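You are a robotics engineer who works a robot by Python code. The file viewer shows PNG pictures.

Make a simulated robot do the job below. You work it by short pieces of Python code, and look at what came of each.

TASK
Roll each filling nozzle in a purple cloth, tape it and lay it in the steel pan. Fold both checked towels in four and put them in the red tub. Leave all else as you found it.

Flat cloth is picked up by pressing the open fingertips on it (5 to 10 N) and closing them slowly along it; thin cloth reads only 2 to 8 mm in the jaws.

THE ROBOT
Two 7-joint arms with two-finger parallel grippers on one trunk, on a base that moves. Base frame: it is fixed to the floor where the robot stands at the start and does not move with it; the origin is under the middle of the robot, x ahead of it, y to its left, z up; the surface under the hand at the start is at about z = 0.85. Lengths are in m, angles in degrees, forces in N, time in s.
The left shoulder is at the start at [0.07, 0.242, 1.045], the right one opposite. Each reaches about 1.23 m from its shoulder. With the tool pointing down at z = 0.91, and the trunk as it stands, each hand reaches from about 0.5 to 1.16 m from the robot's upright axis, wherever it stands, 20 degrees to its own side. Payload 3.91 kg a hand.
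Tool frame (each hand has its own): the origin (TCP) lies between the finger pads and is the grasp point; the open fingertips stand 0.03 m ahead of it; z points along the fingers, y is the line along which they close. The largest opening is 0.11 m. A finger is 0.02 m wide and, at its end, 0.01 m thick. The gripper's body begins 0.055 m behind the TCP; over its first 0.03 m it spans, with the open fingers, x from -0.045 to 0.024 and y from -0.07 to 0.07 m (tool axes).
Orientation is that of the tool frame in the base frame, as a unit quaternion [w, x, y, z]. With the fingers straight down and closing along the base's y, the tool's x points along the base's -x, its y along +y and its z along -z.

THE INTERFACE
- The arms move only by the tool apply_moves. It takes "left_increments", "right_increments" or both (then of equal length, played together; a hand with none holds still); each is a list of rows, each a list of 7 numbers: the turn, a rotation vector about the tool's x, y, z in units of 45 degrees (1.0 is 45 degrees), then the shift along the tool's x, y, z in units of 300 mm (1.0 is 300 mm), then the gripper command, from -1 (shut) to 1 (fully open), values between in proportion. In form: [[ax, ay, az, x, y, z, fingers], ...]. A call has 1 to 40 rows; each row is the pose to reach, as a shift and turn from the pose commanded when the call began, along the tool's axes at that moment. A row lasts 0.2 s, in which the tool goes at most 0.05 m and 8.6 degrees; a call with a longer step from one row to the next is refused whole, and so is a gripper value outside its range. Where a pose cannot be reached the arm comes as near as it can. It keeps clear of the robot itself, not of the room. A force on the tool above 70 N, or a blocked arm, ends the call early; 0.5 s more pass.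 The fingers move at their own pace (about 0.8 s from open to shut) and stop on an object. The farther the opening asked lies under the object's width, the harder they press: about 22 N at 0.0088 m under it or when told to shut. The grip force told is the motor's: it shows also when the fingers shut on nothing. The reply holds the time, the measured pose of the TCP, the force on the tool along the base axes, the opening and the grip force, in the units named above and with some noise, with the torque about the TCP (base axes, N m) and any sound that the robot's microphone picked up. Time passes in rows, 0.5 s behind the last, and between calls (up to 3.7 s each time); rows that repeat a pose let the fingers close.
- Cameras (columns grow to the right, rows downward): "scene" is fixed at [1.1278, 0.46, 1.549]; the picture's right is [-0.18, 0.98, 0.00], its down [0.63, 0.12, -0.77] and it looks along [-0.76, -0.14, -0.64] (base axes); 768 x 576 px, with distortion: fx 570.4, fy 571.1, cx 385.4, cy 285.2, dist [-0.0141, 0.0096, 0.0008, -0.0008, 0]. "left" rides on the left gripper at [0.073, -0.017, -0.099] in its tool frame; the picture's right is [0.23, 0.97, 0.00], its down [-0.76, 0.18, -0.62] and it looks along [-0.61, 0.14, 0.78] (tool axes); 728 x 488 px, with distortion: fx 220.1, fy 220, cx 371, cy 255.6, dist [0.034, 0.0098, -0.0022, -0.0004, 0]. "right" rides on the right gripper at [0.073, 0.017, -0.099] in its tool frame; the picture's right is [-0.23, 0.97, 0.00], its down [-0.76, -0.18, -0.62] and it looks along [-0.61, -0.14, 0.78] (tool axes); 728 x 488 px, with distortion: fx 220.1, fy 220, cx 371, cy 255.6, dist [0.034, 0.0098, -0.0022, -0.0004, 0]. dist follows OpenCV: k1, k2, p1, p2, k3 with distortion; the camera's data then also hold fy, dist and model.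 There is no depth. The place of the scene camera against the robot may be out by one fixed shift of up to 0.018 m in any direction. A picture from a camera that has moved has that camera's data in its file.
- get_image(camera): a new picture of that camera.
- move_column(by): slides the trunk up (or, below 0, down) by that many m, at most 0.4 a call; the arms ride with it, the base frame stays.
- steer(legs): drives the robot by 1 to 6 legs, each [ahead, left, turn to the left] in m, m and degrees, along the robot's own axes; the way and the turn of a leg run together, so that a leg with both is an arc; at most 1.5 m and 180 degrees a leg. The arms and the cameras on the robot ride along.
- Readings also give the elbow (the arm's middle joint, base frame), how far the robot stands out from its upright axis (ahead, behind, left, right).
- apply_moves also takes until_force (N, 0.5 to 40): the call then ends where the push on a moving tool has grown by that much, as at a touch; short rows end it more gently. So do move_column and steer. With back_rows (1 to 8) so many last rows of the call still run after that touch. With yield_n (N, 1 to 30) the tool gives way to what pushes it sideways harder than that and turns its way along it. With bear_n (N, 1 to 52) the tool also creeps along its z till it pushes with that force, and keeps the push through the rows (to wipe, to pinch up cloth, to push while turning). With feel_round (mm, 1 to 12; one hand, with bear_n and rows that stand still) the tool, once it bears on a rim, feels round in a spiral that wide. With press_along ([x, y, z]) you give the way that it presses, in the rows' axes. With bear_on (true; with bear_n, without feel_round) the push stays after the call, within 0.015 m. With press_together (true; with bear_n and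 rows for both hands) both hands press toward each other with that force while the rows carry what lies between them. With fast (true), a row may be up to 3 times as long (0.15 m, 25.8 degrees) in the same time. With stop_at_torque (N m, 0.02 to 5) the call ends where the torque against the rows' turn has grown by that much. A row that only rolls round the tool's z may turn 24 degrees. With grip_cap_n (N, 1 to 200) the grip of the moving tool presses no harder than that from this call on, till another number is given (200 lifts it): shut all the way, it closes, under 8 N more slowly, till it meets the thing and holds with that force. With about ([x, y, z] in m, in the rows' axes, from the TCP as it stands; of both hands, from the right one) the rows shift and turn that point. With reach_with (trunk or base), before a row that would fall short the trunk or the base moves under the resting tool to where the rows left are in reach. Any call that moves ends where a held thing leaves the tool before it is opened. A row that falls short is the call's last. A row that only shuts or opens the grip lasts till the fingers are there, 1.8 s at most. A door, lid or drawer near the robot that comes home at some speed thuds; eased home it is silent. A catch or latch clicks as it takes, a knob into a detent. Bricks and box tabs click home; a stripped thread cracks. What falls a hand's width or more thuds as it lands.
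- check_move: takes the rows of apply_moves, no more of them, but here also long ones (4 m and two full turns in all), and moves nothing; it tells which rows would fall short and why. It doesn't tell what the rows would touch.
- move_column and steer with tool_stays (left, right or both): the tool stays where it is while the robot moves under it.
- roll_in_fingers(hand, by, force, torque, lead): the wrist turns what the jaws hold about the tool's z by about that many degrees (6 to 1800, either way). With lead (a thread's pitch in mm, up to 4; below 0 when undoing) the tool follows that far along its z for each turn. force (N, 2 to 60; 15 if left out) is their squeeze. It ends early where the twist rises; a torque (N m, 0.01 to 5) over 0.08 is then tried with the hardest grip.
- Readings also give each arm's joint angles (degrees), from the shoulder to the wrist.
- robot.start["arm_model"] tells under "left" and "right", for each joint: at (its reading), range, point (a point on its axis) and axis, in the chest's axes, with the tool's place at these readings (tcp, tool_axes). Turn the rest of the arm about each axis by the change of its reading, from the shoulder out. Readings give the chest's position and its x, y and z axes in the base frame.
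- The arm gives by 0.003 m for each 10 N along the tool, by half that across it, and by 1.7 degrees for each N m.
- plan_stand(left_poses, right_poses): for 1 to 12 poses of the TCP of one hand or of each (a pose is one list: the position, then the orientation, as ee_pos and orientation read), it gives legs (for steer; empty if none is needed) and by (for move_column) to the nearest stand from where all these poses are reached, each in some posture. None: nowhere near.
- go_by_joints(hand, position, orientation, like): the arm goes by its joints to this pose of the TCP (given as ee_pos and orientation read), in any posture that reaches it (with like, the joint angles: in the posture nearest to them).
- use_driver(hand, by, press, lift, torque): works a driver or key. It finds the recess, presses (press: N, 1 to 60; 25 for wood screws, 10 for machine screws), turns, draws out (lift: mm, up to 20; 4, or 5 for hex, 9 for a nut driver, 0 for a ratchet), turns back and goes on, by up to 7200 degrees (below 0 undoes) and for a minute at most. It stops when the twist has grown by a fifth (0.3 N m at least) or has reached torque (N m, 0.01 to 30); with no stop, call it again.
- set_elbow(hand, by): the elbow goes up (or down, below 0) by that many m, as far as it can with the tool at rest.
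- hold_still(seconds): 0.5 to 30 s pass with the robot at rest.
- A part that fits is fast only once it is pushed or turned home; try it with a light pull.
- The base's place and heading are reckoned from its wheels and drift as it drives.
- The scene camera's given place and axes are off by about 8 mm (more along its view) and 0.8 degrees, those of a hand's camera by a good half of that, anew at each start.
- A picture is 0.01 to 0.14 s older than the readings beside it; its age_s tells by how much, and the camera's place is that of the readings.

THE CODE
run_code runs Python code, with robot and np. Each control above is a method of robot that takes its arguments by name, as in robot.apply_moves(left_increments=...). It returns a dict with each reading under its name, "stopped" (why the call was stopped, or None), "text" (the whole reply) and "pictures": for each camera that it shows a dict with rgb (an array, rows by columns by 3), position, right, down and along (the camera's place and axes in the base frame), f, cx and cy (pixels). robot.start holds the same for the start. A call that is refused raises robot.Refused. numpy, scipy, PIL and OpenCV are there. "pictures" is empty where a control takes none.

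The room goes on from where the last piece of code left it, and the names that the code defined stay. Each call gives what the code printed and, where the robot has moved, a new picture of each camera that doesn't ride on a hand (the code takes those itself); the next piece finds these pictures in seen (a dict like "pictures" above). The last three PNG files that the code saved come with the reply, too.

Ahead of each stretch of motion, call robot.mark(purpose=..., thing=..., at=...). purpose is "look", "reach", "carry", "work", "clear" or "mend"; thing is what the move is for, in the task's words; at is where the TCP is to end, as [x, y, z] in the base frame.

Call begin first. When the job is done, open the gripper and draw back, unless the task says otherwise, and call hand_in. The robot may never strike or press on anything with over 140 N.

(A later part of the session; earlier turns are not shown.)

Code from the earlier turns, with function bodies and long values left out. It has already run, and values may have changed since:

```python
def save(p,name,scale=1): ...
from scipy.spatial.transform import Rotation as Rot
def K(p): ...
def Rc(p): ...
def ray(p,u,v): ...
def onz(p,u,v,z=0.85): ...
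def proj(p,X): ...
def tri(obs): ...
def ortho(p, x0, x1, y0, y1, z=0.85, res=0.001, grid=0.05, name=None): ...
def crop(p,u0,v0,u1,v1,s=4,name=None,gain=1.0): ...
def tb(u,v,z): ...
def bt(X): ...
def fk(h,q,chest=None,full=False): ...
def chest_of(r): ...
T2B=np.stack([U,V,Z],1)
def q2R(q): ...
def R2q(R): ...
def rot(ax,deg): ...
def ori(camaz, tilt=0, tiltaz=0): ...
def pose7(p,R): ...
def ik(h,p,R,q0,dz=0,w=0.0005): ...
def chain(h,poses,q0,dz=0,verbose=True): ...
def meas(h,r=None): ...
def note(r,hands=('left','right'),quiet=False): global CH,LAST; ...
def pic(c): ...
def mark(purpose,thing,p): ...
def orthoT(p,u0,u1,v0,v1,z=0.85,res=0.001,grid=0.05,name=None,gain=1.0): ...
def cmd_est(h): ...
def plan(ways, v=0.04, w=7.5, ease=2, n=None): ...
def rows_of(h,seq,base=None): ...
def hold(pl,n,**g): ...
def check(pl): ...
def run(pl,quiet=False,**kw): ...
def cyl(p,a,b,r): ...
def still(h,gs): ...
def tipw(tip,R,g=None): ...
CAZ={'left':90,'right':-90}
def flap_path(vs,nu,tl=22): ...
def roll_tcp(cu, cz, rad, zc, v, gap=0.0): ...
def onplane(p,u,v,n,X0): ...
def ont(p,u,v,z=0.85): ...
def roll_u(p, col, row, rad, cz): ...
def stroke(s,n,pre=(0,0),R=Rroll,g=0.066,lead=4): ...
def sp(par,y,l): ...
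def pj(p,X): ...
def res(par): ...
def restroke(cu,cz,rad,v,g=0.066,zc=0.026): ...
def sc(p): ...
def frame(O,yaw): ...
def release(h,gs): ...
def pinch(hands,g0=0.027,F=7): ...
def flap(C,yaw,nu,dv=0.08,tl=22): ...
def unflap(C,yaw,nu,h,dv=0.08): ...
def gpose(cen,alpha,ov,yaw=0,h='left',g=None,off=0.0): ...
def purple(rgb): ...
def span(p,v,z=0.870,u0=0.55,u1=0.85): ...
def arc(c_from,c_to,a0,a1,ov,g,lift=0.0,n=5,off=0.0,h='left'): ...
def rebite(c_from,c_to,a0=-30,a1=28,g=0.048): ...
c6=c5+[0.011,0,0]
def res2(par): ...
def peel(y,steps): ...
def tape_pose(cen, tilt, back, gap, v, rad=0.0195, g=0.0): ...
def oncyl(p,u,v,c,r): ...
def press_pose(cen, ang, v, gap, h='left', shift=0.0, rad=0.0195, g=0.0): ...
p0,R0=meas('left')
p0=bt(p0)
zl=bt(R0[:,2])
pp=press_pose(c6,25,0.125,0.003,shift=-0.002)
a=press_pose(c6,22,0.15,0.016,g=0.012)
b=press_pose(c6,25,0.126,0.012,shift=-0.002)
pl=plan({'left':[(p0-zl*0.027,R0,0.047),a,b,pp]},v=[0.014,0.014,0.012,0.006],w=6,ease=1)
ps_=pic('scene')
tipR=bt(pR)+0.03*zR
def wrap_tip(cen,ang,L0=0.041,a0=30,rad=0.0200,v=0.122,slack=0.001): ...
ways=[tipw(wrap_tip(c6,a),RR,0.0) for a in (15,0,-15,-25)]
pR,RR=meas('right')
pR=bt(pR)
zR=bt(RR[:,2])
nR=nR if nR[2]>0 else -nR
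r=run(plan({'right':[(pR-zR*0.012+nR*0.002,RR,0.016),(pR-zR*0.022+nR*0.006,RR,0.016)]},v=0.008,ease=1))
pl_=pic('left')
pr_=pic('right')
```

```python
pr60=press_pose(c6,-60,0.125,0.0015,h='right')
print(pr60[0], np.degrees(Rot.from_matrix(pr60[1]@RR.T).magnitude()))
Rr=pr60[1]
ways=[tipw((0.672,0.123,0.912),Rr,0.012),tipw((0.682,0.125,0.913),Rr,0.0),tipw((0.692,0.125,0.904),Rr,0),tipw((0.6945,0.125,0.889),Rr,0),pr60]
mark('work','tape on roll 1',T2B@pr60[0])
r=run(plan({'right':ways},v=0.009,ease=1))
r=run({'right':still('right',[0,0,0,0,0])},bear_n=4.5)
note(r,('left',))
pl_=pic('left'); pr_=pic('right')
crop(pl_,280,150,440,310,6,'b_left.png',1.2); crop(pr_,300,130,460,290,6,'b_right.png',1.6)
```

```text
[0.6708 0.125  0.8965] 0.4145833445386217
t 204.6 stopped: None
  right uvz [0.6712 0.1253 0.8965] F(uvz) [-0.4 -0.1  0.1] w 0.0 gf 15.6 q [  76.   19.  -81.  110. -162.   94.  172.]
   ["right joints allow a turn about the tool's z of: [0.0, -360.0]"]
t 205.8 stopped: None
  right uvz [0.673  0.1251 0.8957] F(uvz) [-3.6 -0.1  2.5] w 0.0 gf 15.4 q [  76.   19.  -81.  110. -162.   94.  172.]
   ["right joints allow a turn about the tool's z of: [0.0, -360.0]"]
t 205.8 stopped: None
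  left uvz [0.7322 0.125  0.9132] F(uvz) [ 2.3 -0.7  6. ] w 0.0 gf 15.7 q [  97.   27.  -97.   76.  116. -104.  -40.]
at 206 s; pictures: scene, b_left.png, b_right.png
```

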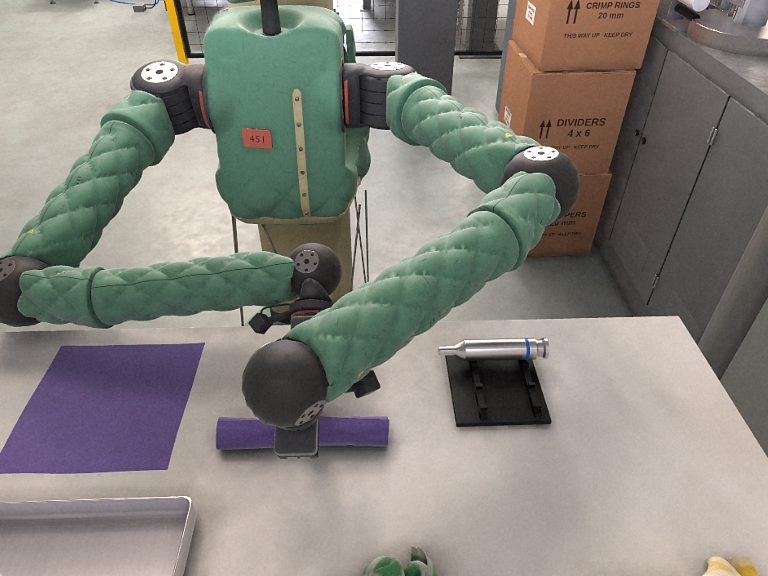

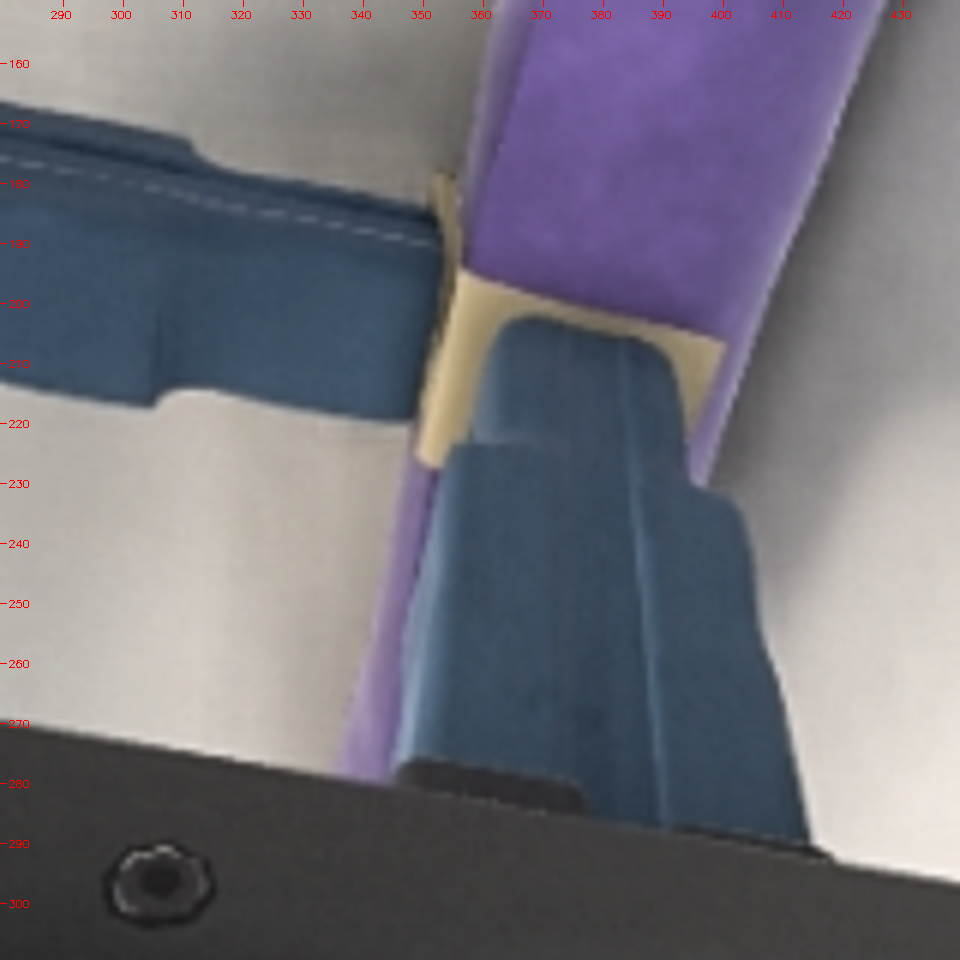

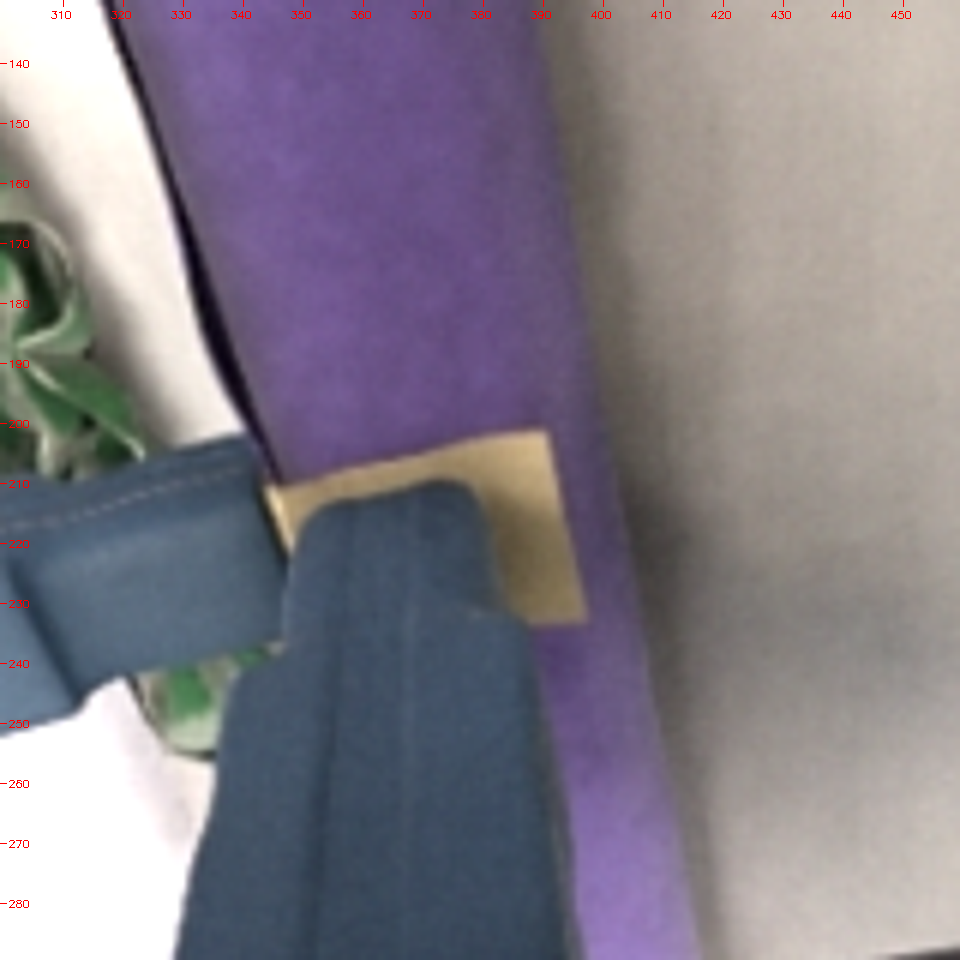

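```python
pR,RR=meas('right'); pR=bt(pR); zR=bt(RR[:,2])
mark('clear','tape on roll 1',T2B@(pR-zR*0.04+[0,-0.03,0.0]))
r=run(plan({'right':[(pR-zR*0.012,RR,0.0),(pR-zR*0.04+[0,-0.03,0.0],ori(-90,50,0),0.01)]},v=[0.01,0.025],ease=1))
pl_=pic('left'); pr_=pic('right')
crop(pl_,280,150,440,310,6,'b_left.png',1.2); crop(pr_,300,160,460,320,6,'b_right.png',1.6)
```

```text
t 207.2 stopped: None
  right uvz [0.6384 0.095  0.9156] F(uvz) [-0.3  0.1  0. ] w 0.0101 gf 0.1 q [  76.   22.  -76.  114. -150.   99.  170.]
   ["right joints allow a turn about the tool's z of: [20.0, -360.0]"]
at 207 s; pictures: scene, b_left.png, b_right.png
```

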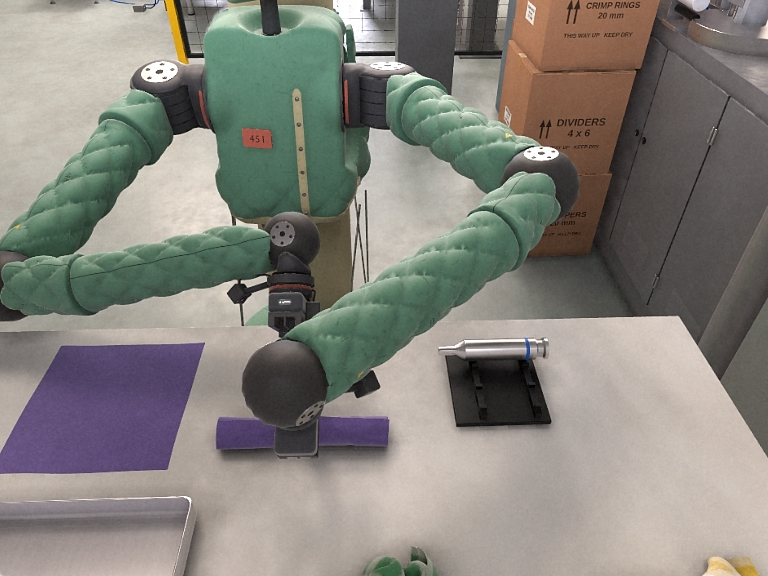

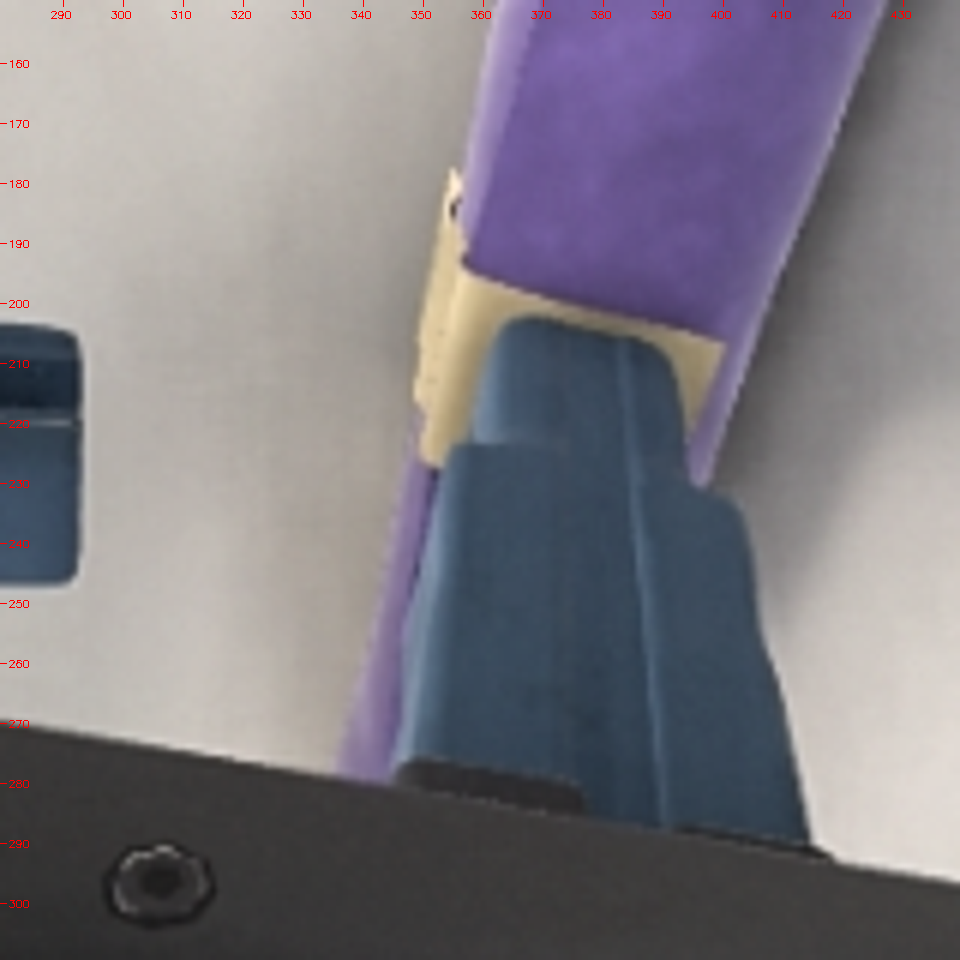

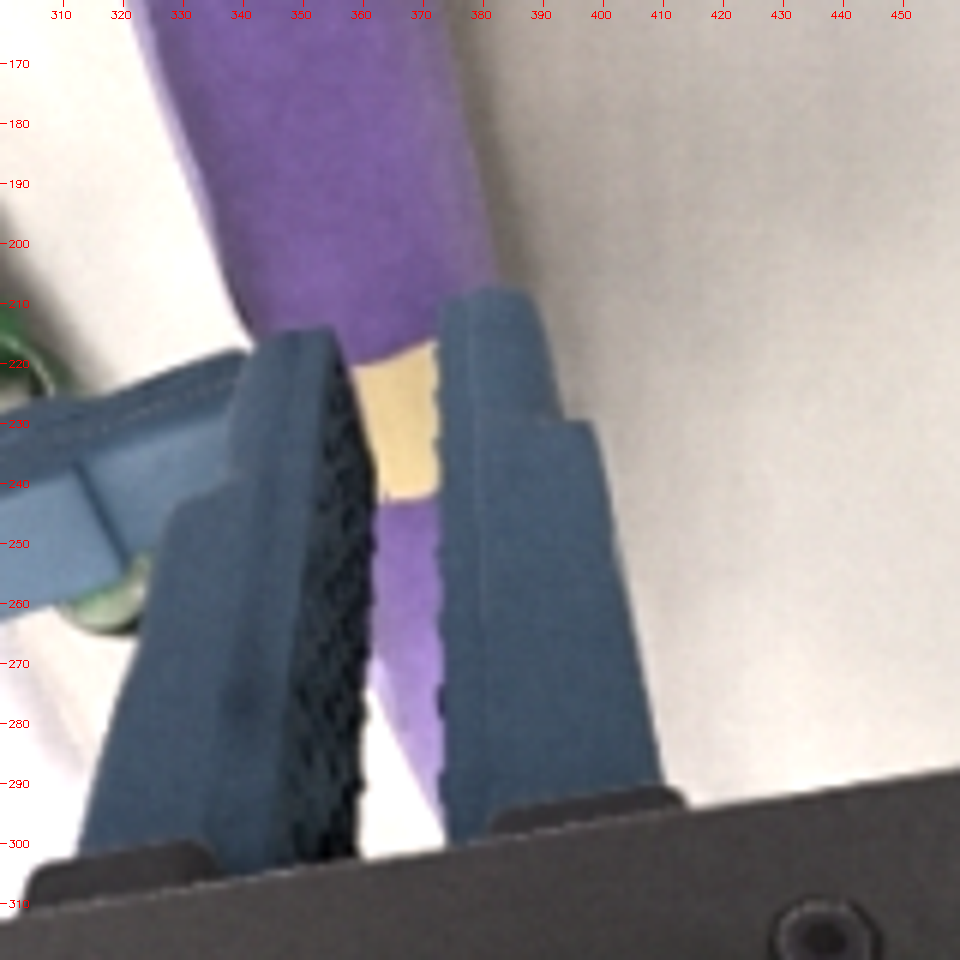

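```python
pL,RL=meas('left'); pL=bt(pL); zL=bt(RL[:,2])
c7=np.array([0.7155,0.125,0.8705])
gl=gpose(c7,10,0.008,g=0.056); zg=bt(gl[1][:,2])
mark('reach','roll 1',T2B@gl[0])
pl=plan({'left':[(pL-zL*0.009,RL,0.0),(np.array([0.722,0.125,0.932]),ori(90,-8,0),0.03),(gl[0]-zg*0.028,gl[1],0.056)],
         'right':[((0.625,0.03,0.93),ori(-90,42,0),0.015),((0.59,-0.14,0.95),ori(-90,22,0),0.02),((0.54,-0.36,0.96),ori(-90),0.027)]},v=0.04,w=7,ease=2)
check(pl); r=run(pl)
pl_=pic('left'); pr_=pic('right'); ps_=pic('scene')
crop(pl_,280,150,440,310,6,'b_left.png',1.2); save(pr_,'a_right.png',2); crop(ps_,200,370,400,480,5,'b_scene.png',1.2)
print(span(pl_,0.18),span(pl_,0.15),span(pr_,0.06),span(pr_,0.02))
```

```text
14 rows; every row is in reach
t 211.2 stopped: None
  left uvz [0.7069 0.1241 0.9191] F(uvz) [-0.3  0.1 -0.1] w 0.056 gf 0.1 q [102.  36. -99.  99.  90. -82. -28.]
  right uvz [ 0.5381 -0.3595  0.9597] F(uvz) [0.3 0.1 0. ] w 0.0249 gf 0.1 q [ 77.  65. -62. 117. -88. 106. 141.]
   ["left joints allow a turn about the tool's z of: [140.0, -200.0]", "right joints allow a turn about the tool's z of: [30.0, -310.0]"]
(np.float64(0.696), np.float64(0.734), np.float64(0.715)) (np.float64(0.6955), np.float64(0.7335), np.float64(0.7145)) None None
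at 211 s; pictures: scene, b_left.png, a_right.png, b_scene.png
```

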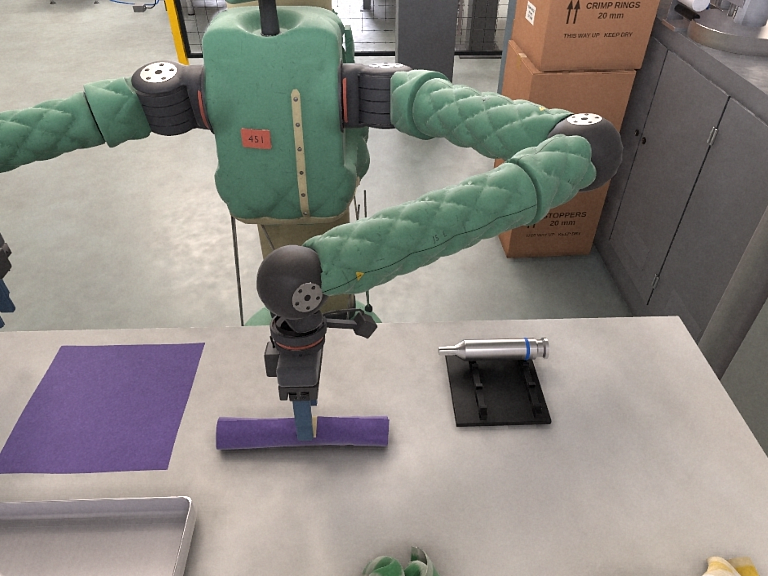

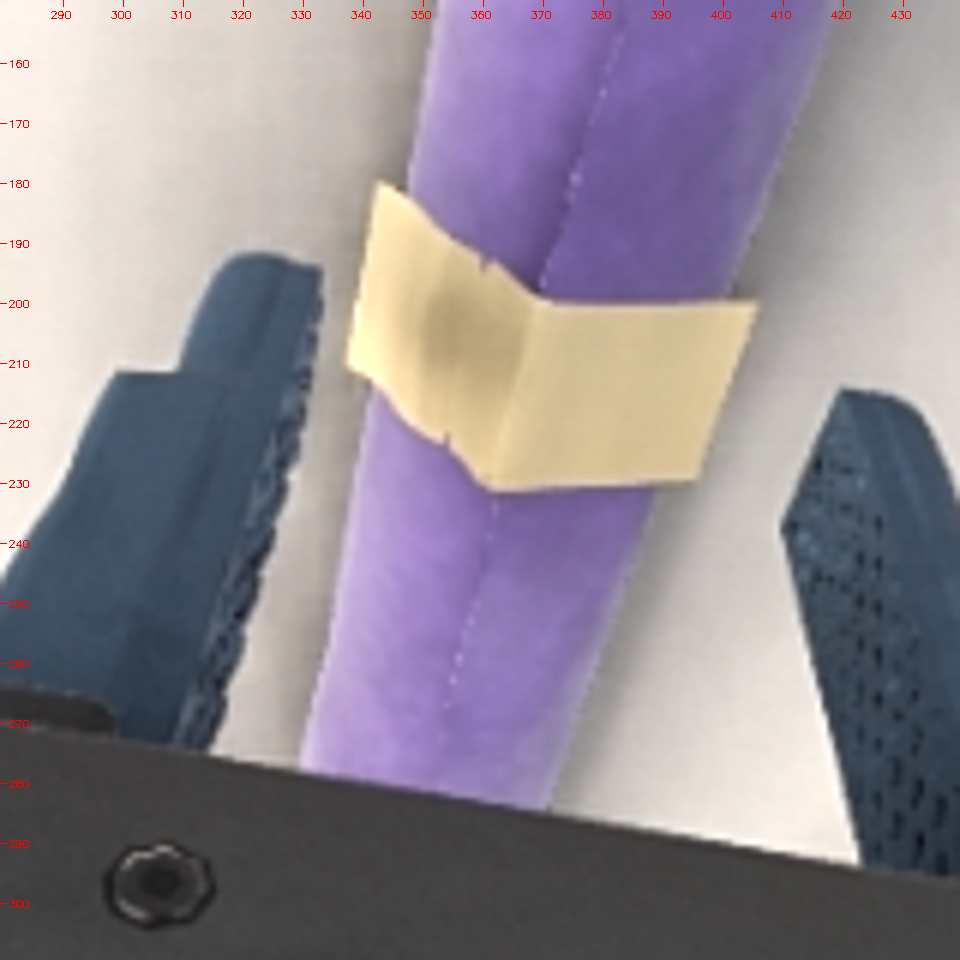

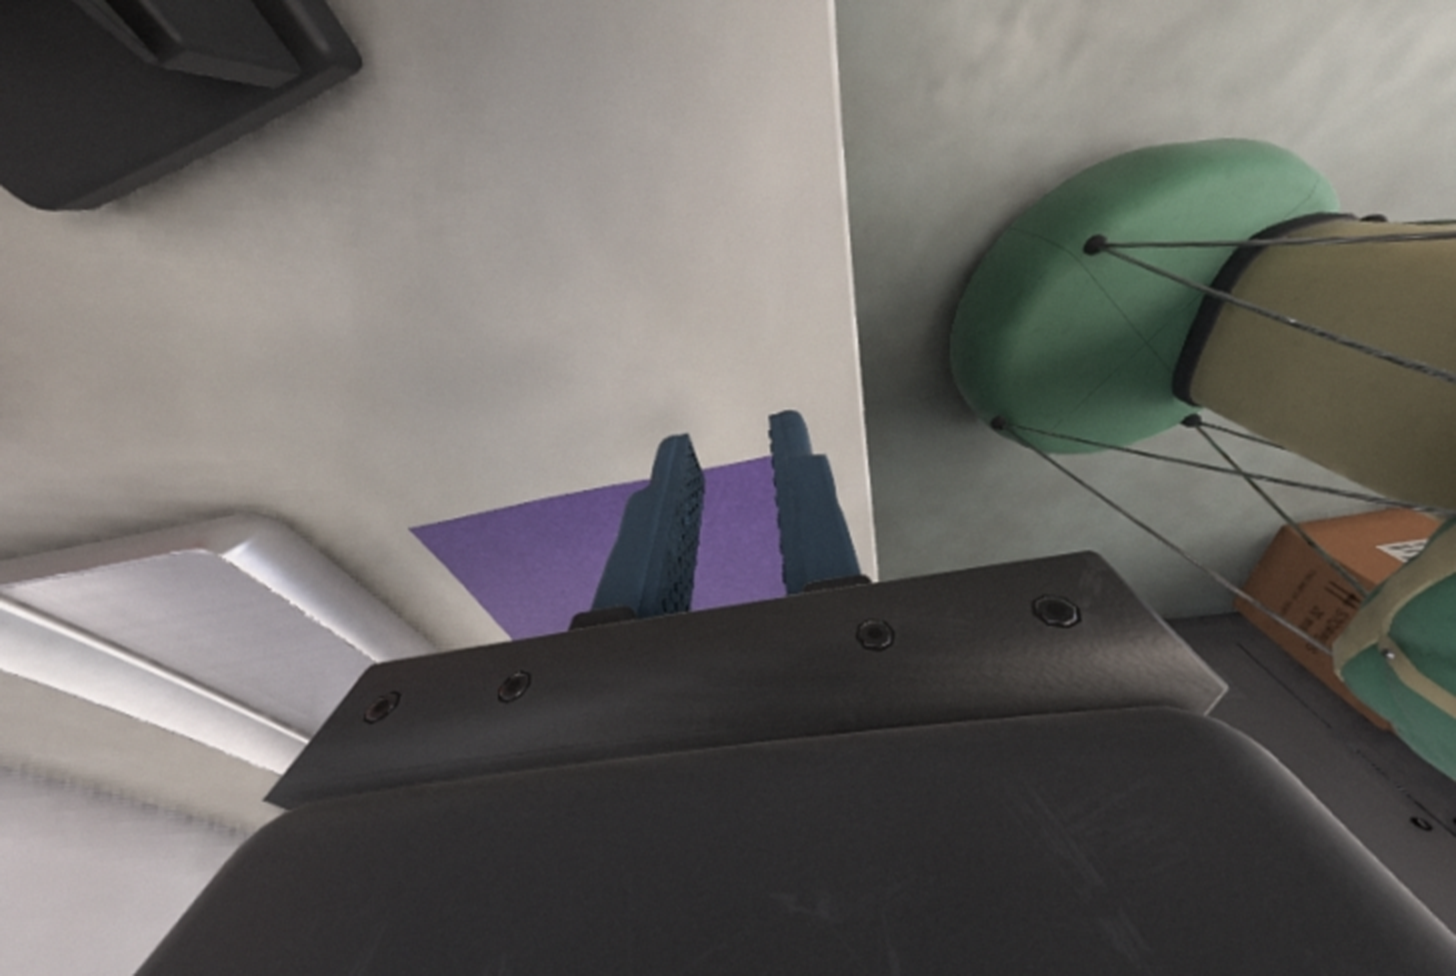

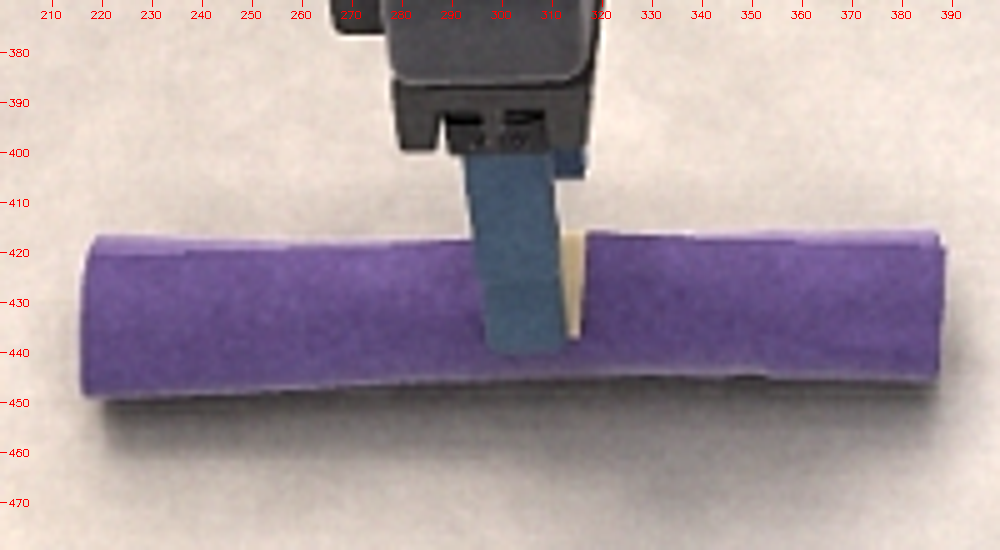

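```python
c7=np.array([0.7148,0.125,0.8705])
gl=gpose(c7,18,0.006,g=0.046); zg=bt(gl[1][:,2])
mark('reach','roll 1',T2B@gl[0])
pl=plan({'left':[(gl[0]-zg*0.018,gl[1],0.047),gl]},v=0.008,w=5,ease=1)
hold(pl,1,left=0.040); hold(pl,3,left=0.0)
r=run(pl)
pl_=pic('left'); crop(pl_,280,150,440,310,6,'b_left.png',1.2)
orthoT(pr_,0.7,1.15,-0.45,0.1,z=0.885,name='o1.png',gain=1.2); orthoT(sc(ps_),0.7,1.15,-0.45,0.1,z=0.885,name='o2.png')
```

```text
t 213.6 stopped: None
  left uvz [0.7066 0.1251 0.8934] F(uvz) [-0.1 -0.4 -0.5] w 0.0375 gf 21.2 q [ 101.   38. -101.  103.   80.  -76.  -23.]
   ["left joints allow a turn about the tool's z of: [150.0, -200.0]"]
at 214 s; pictures: scene, b_left.png, o1.png, o2.png
```

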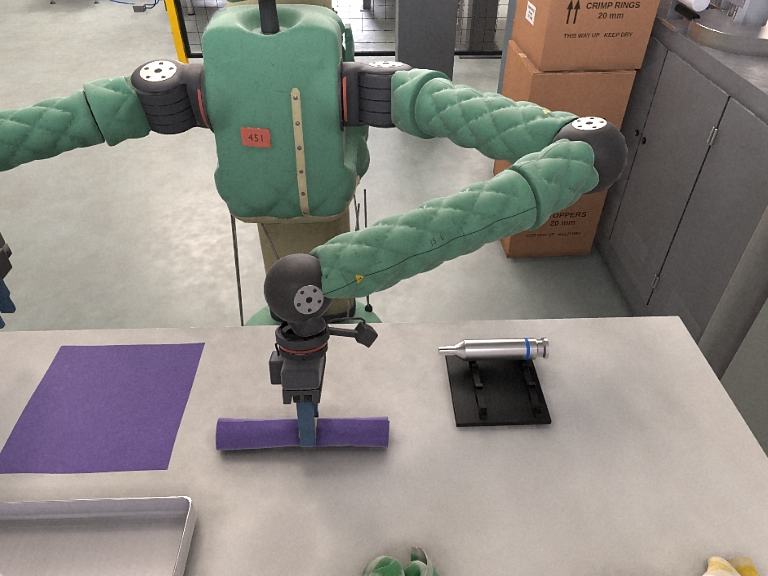

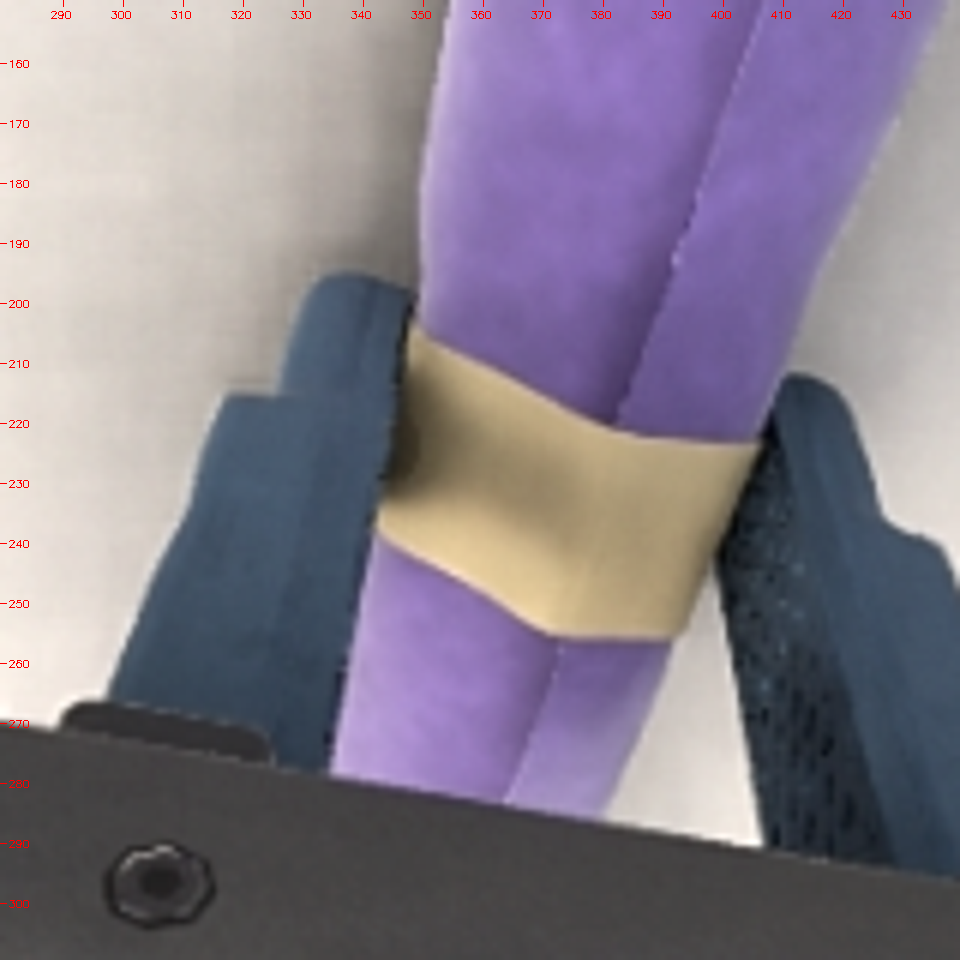

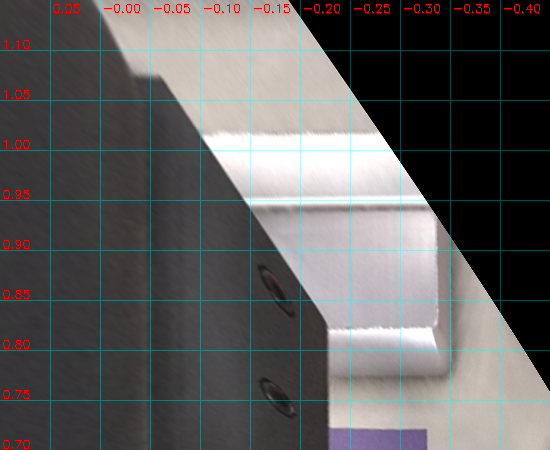

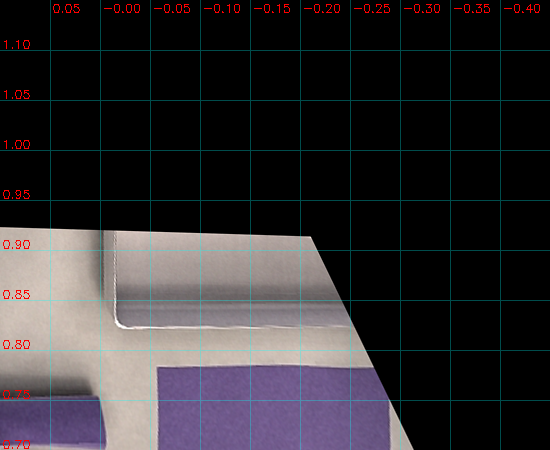

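```python
def G(c,a,g=0.0): return gpose(np.array(c),a,0.006,g=g)
end=G((0.955,-0.166,0.882),22)
mark('carry','roll 1',T2B@(end[0]-[0,0,0.01]))
pl=plan({'left':[G((0.717,0.12,0.90),18),G((0.78,0.0,0.94),19),G((0.92,-0.15,0.94),22),G((0.955,-0.166,0.91),22),end]},v=[0.015,0.035,0.035,0.025,0.014],ease=2)
check(pl); r=run(pl)
pl_=pic('left'); save(pl_,'a_left.png',2); pr_=pic('right'); save(pr_,'a_right.png',2)
```

```text
18 rows; every row is in reach
t 217.6 stopped: None
  left uvz [ 0.9468 -0.167   0.9052] F(uvz) [ 0.4  0.4 -2.5] w 0.0375 gf 22.2 q [ 95.  -7. -96.  37.  82. -73. -44.]
   ["left joints allow a turn about the tool's z of: [120.0, -220.0]"]
at 218 s; pictures: scene, a_left.png, a_right.png
```

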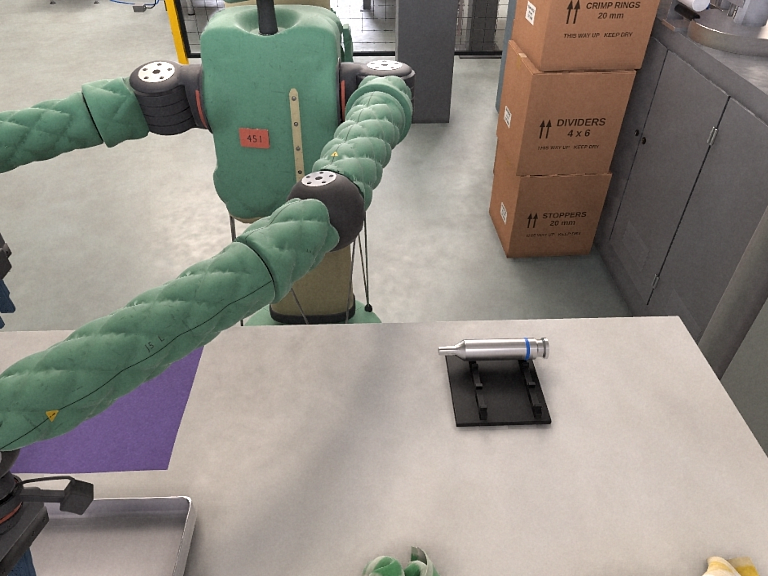

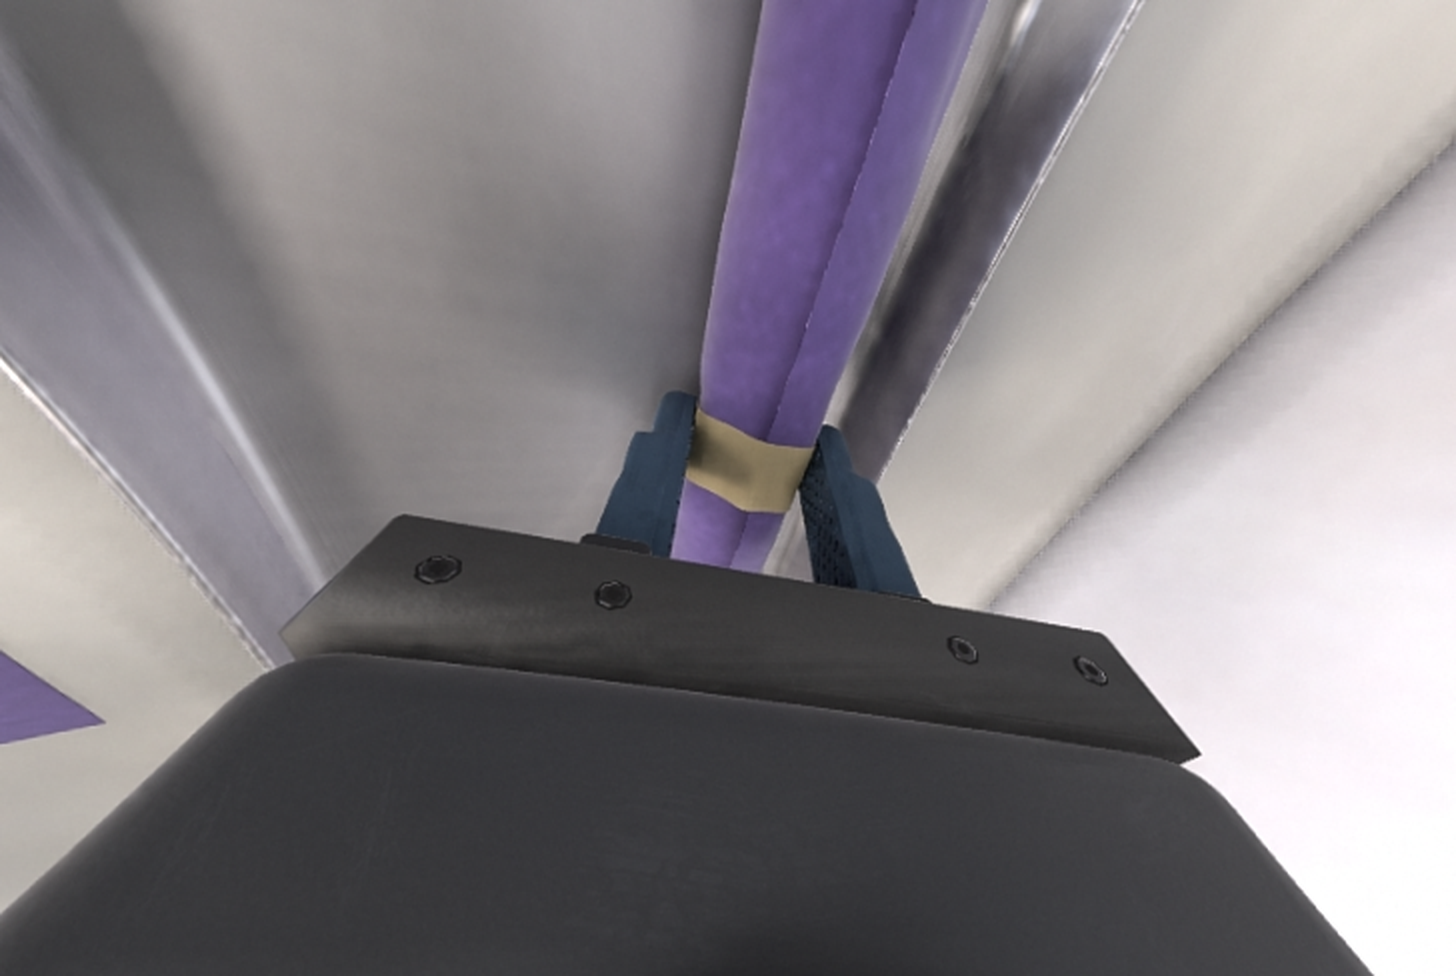

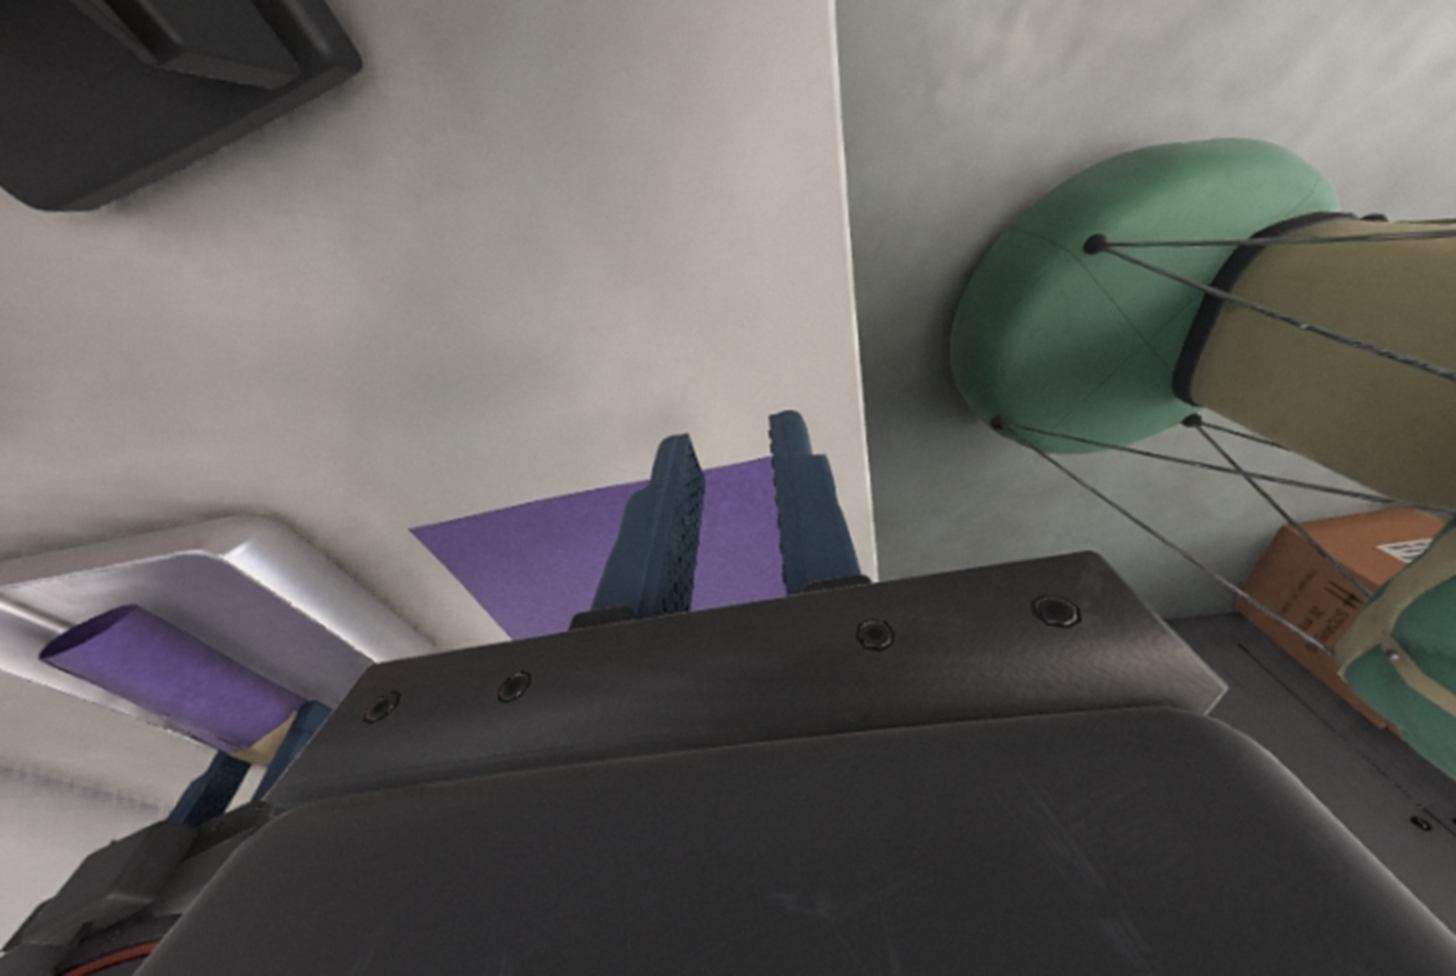

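```python
p,R=meas('left'); p=bt(p)
r=run({'left':[(p-np.array([0,0,0.003*k]),R,0.0) for k in range(1,6)]},until_force=2.5)
p,R=meas('left'); p=bt(p); zL=bt(R[:,2])
mark('clear','roll 1',T2B@(p-zL*0.06))
release('left',[0.039,0.043,0.048,0.052])
r=run(plan({'left':[(p-zL*0.03,R,0.054),(p-zL*0.06+[0,0.015,0],R,0.056)]},v=[0.012,0.025],ease=1))
pl_=pic('left'); save(pl_,'a_left.png',2); pr_=pic('right'); crop(pr_,0,240,220,420,4,'b_right.png',1.3)
```

```text
t 219.1 stopped: stopped in row 5 (left hand): the force on the tool changed by as much as was asked; the commanded pose now lies on the row's line, as far along as the tool got
  left uvz [ 0.9462 -0.1654  0.897 ] F(uvz) [-0.2  0.6 -1.7] w 0.0375 gf 21.9 q [ 94.  -7. -96.  37.  82. -73. -44.]
   ["left joints allow a turn about the tool's z of: [120.0, -220.0]", "stopped in row 5 (left hand): the force on the tool changed by as much as was asked; the commanded pose now lies on the row's line, as far along as the tool got"]
   ["left joints allow a turn about the tool's z of: [120.0, -220.0]"]
t 222.7 stopped: None
  left uvz [ 0.924  -0.1489  0.9536] F(uvz) [ 0.1  0.2 -0.4] w 0.0554 gf 0.0 q [ 97.  -2. -94.  46.  81. -77. -40.]
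   ["left joints allow a turn about the tool's z of: [130.0, -210.0]"]
at 223 s; pictures: scene, a_left.png, b_right.png
```

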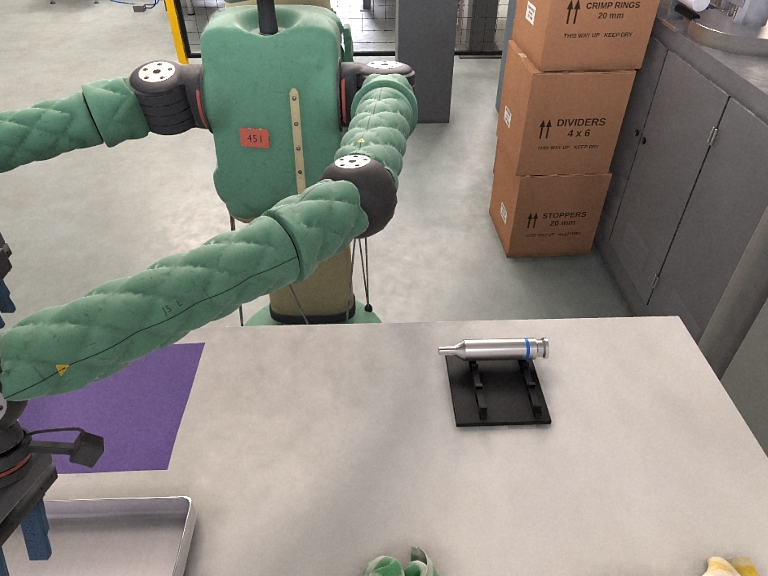

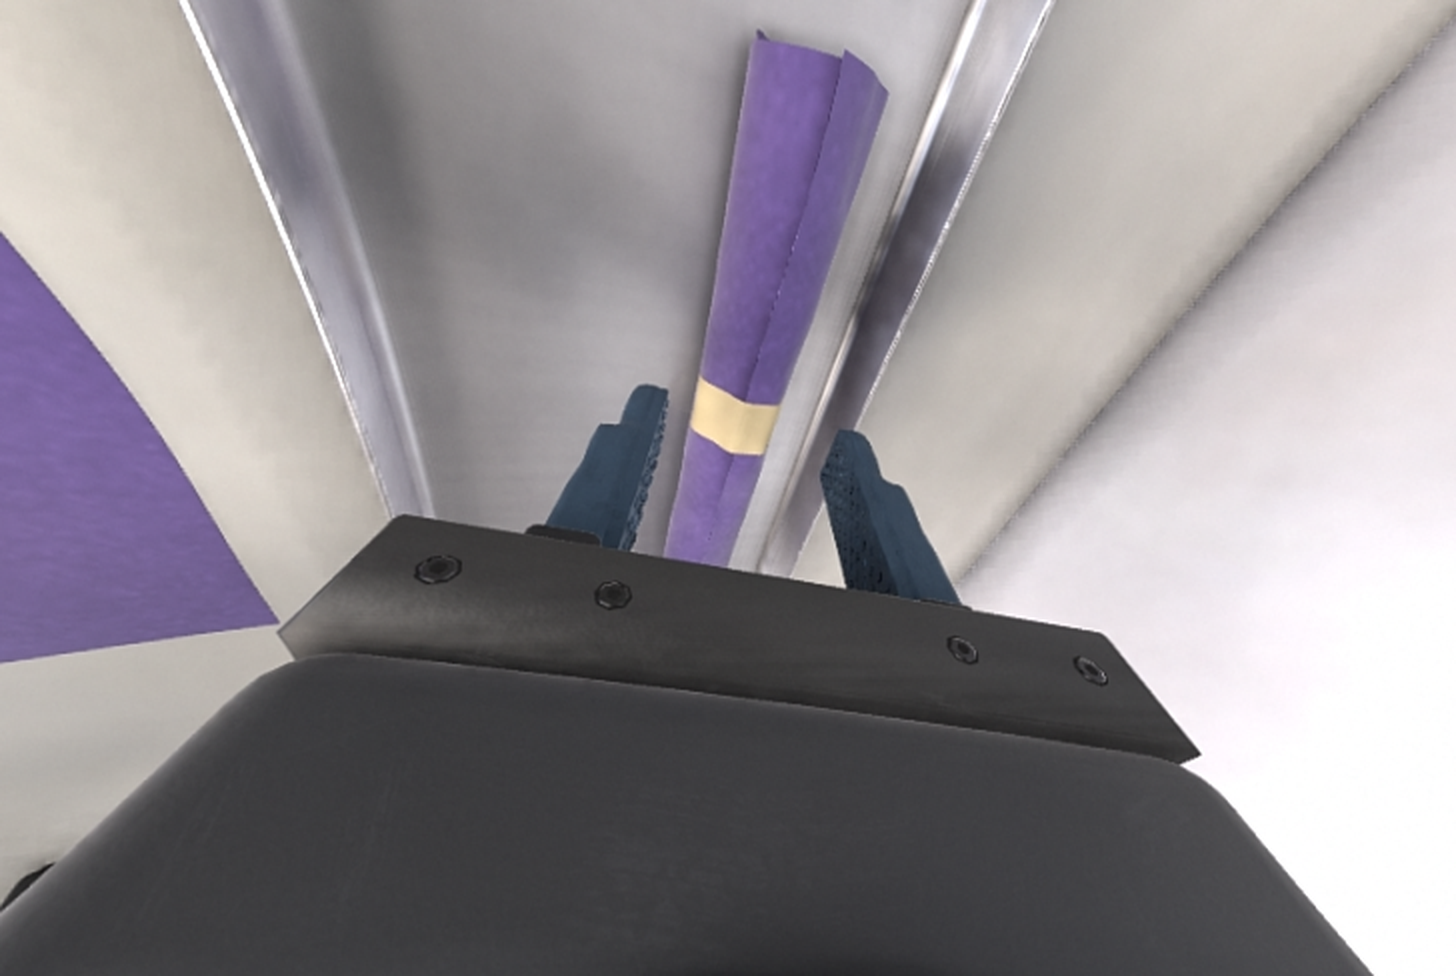

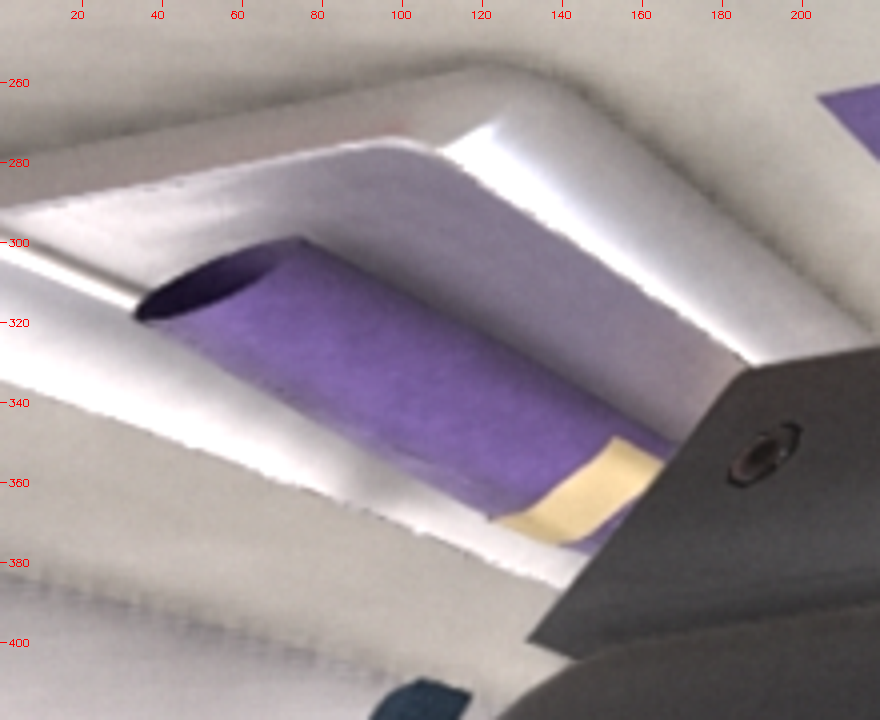

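```python
mark('reach','filling nozzle 2',tb(0.582,0.42,0.902))
pl=plan({'left':[((0.86,-0.04,0.985),ori(90,17,0),0.06),((0.62,0.37,0.985),ori(90,2,0),0.062),((0.582,0.42,0.945),ori(90),0.062)]},v=[0.04,0.045,0.03],ease=2)
check(pl); r=run(pl)
pl_=pic('left'); save(pl_,'a_left.png',2)
orthoT(pl_,0.5,0.7,0.28,0.54,z=0.885,res=0.0004,grid=0.02,name='o1.png')
```

```text
19 rows; every row is in reach
t 227.0 stopped: None
  left uvz [0.5811 0.4211 0.942 ] F(uvz) [-0.3 -0.8 -0.3] w 0.0624 gf 0.1 q [101.  67. -94. 110.  96. -94. -46.]
   ["left joints allow a turn about the tool's z of: [120.0, -220.0]"]
at 227 s; pictures: scene, a_left.png, o1.png
```

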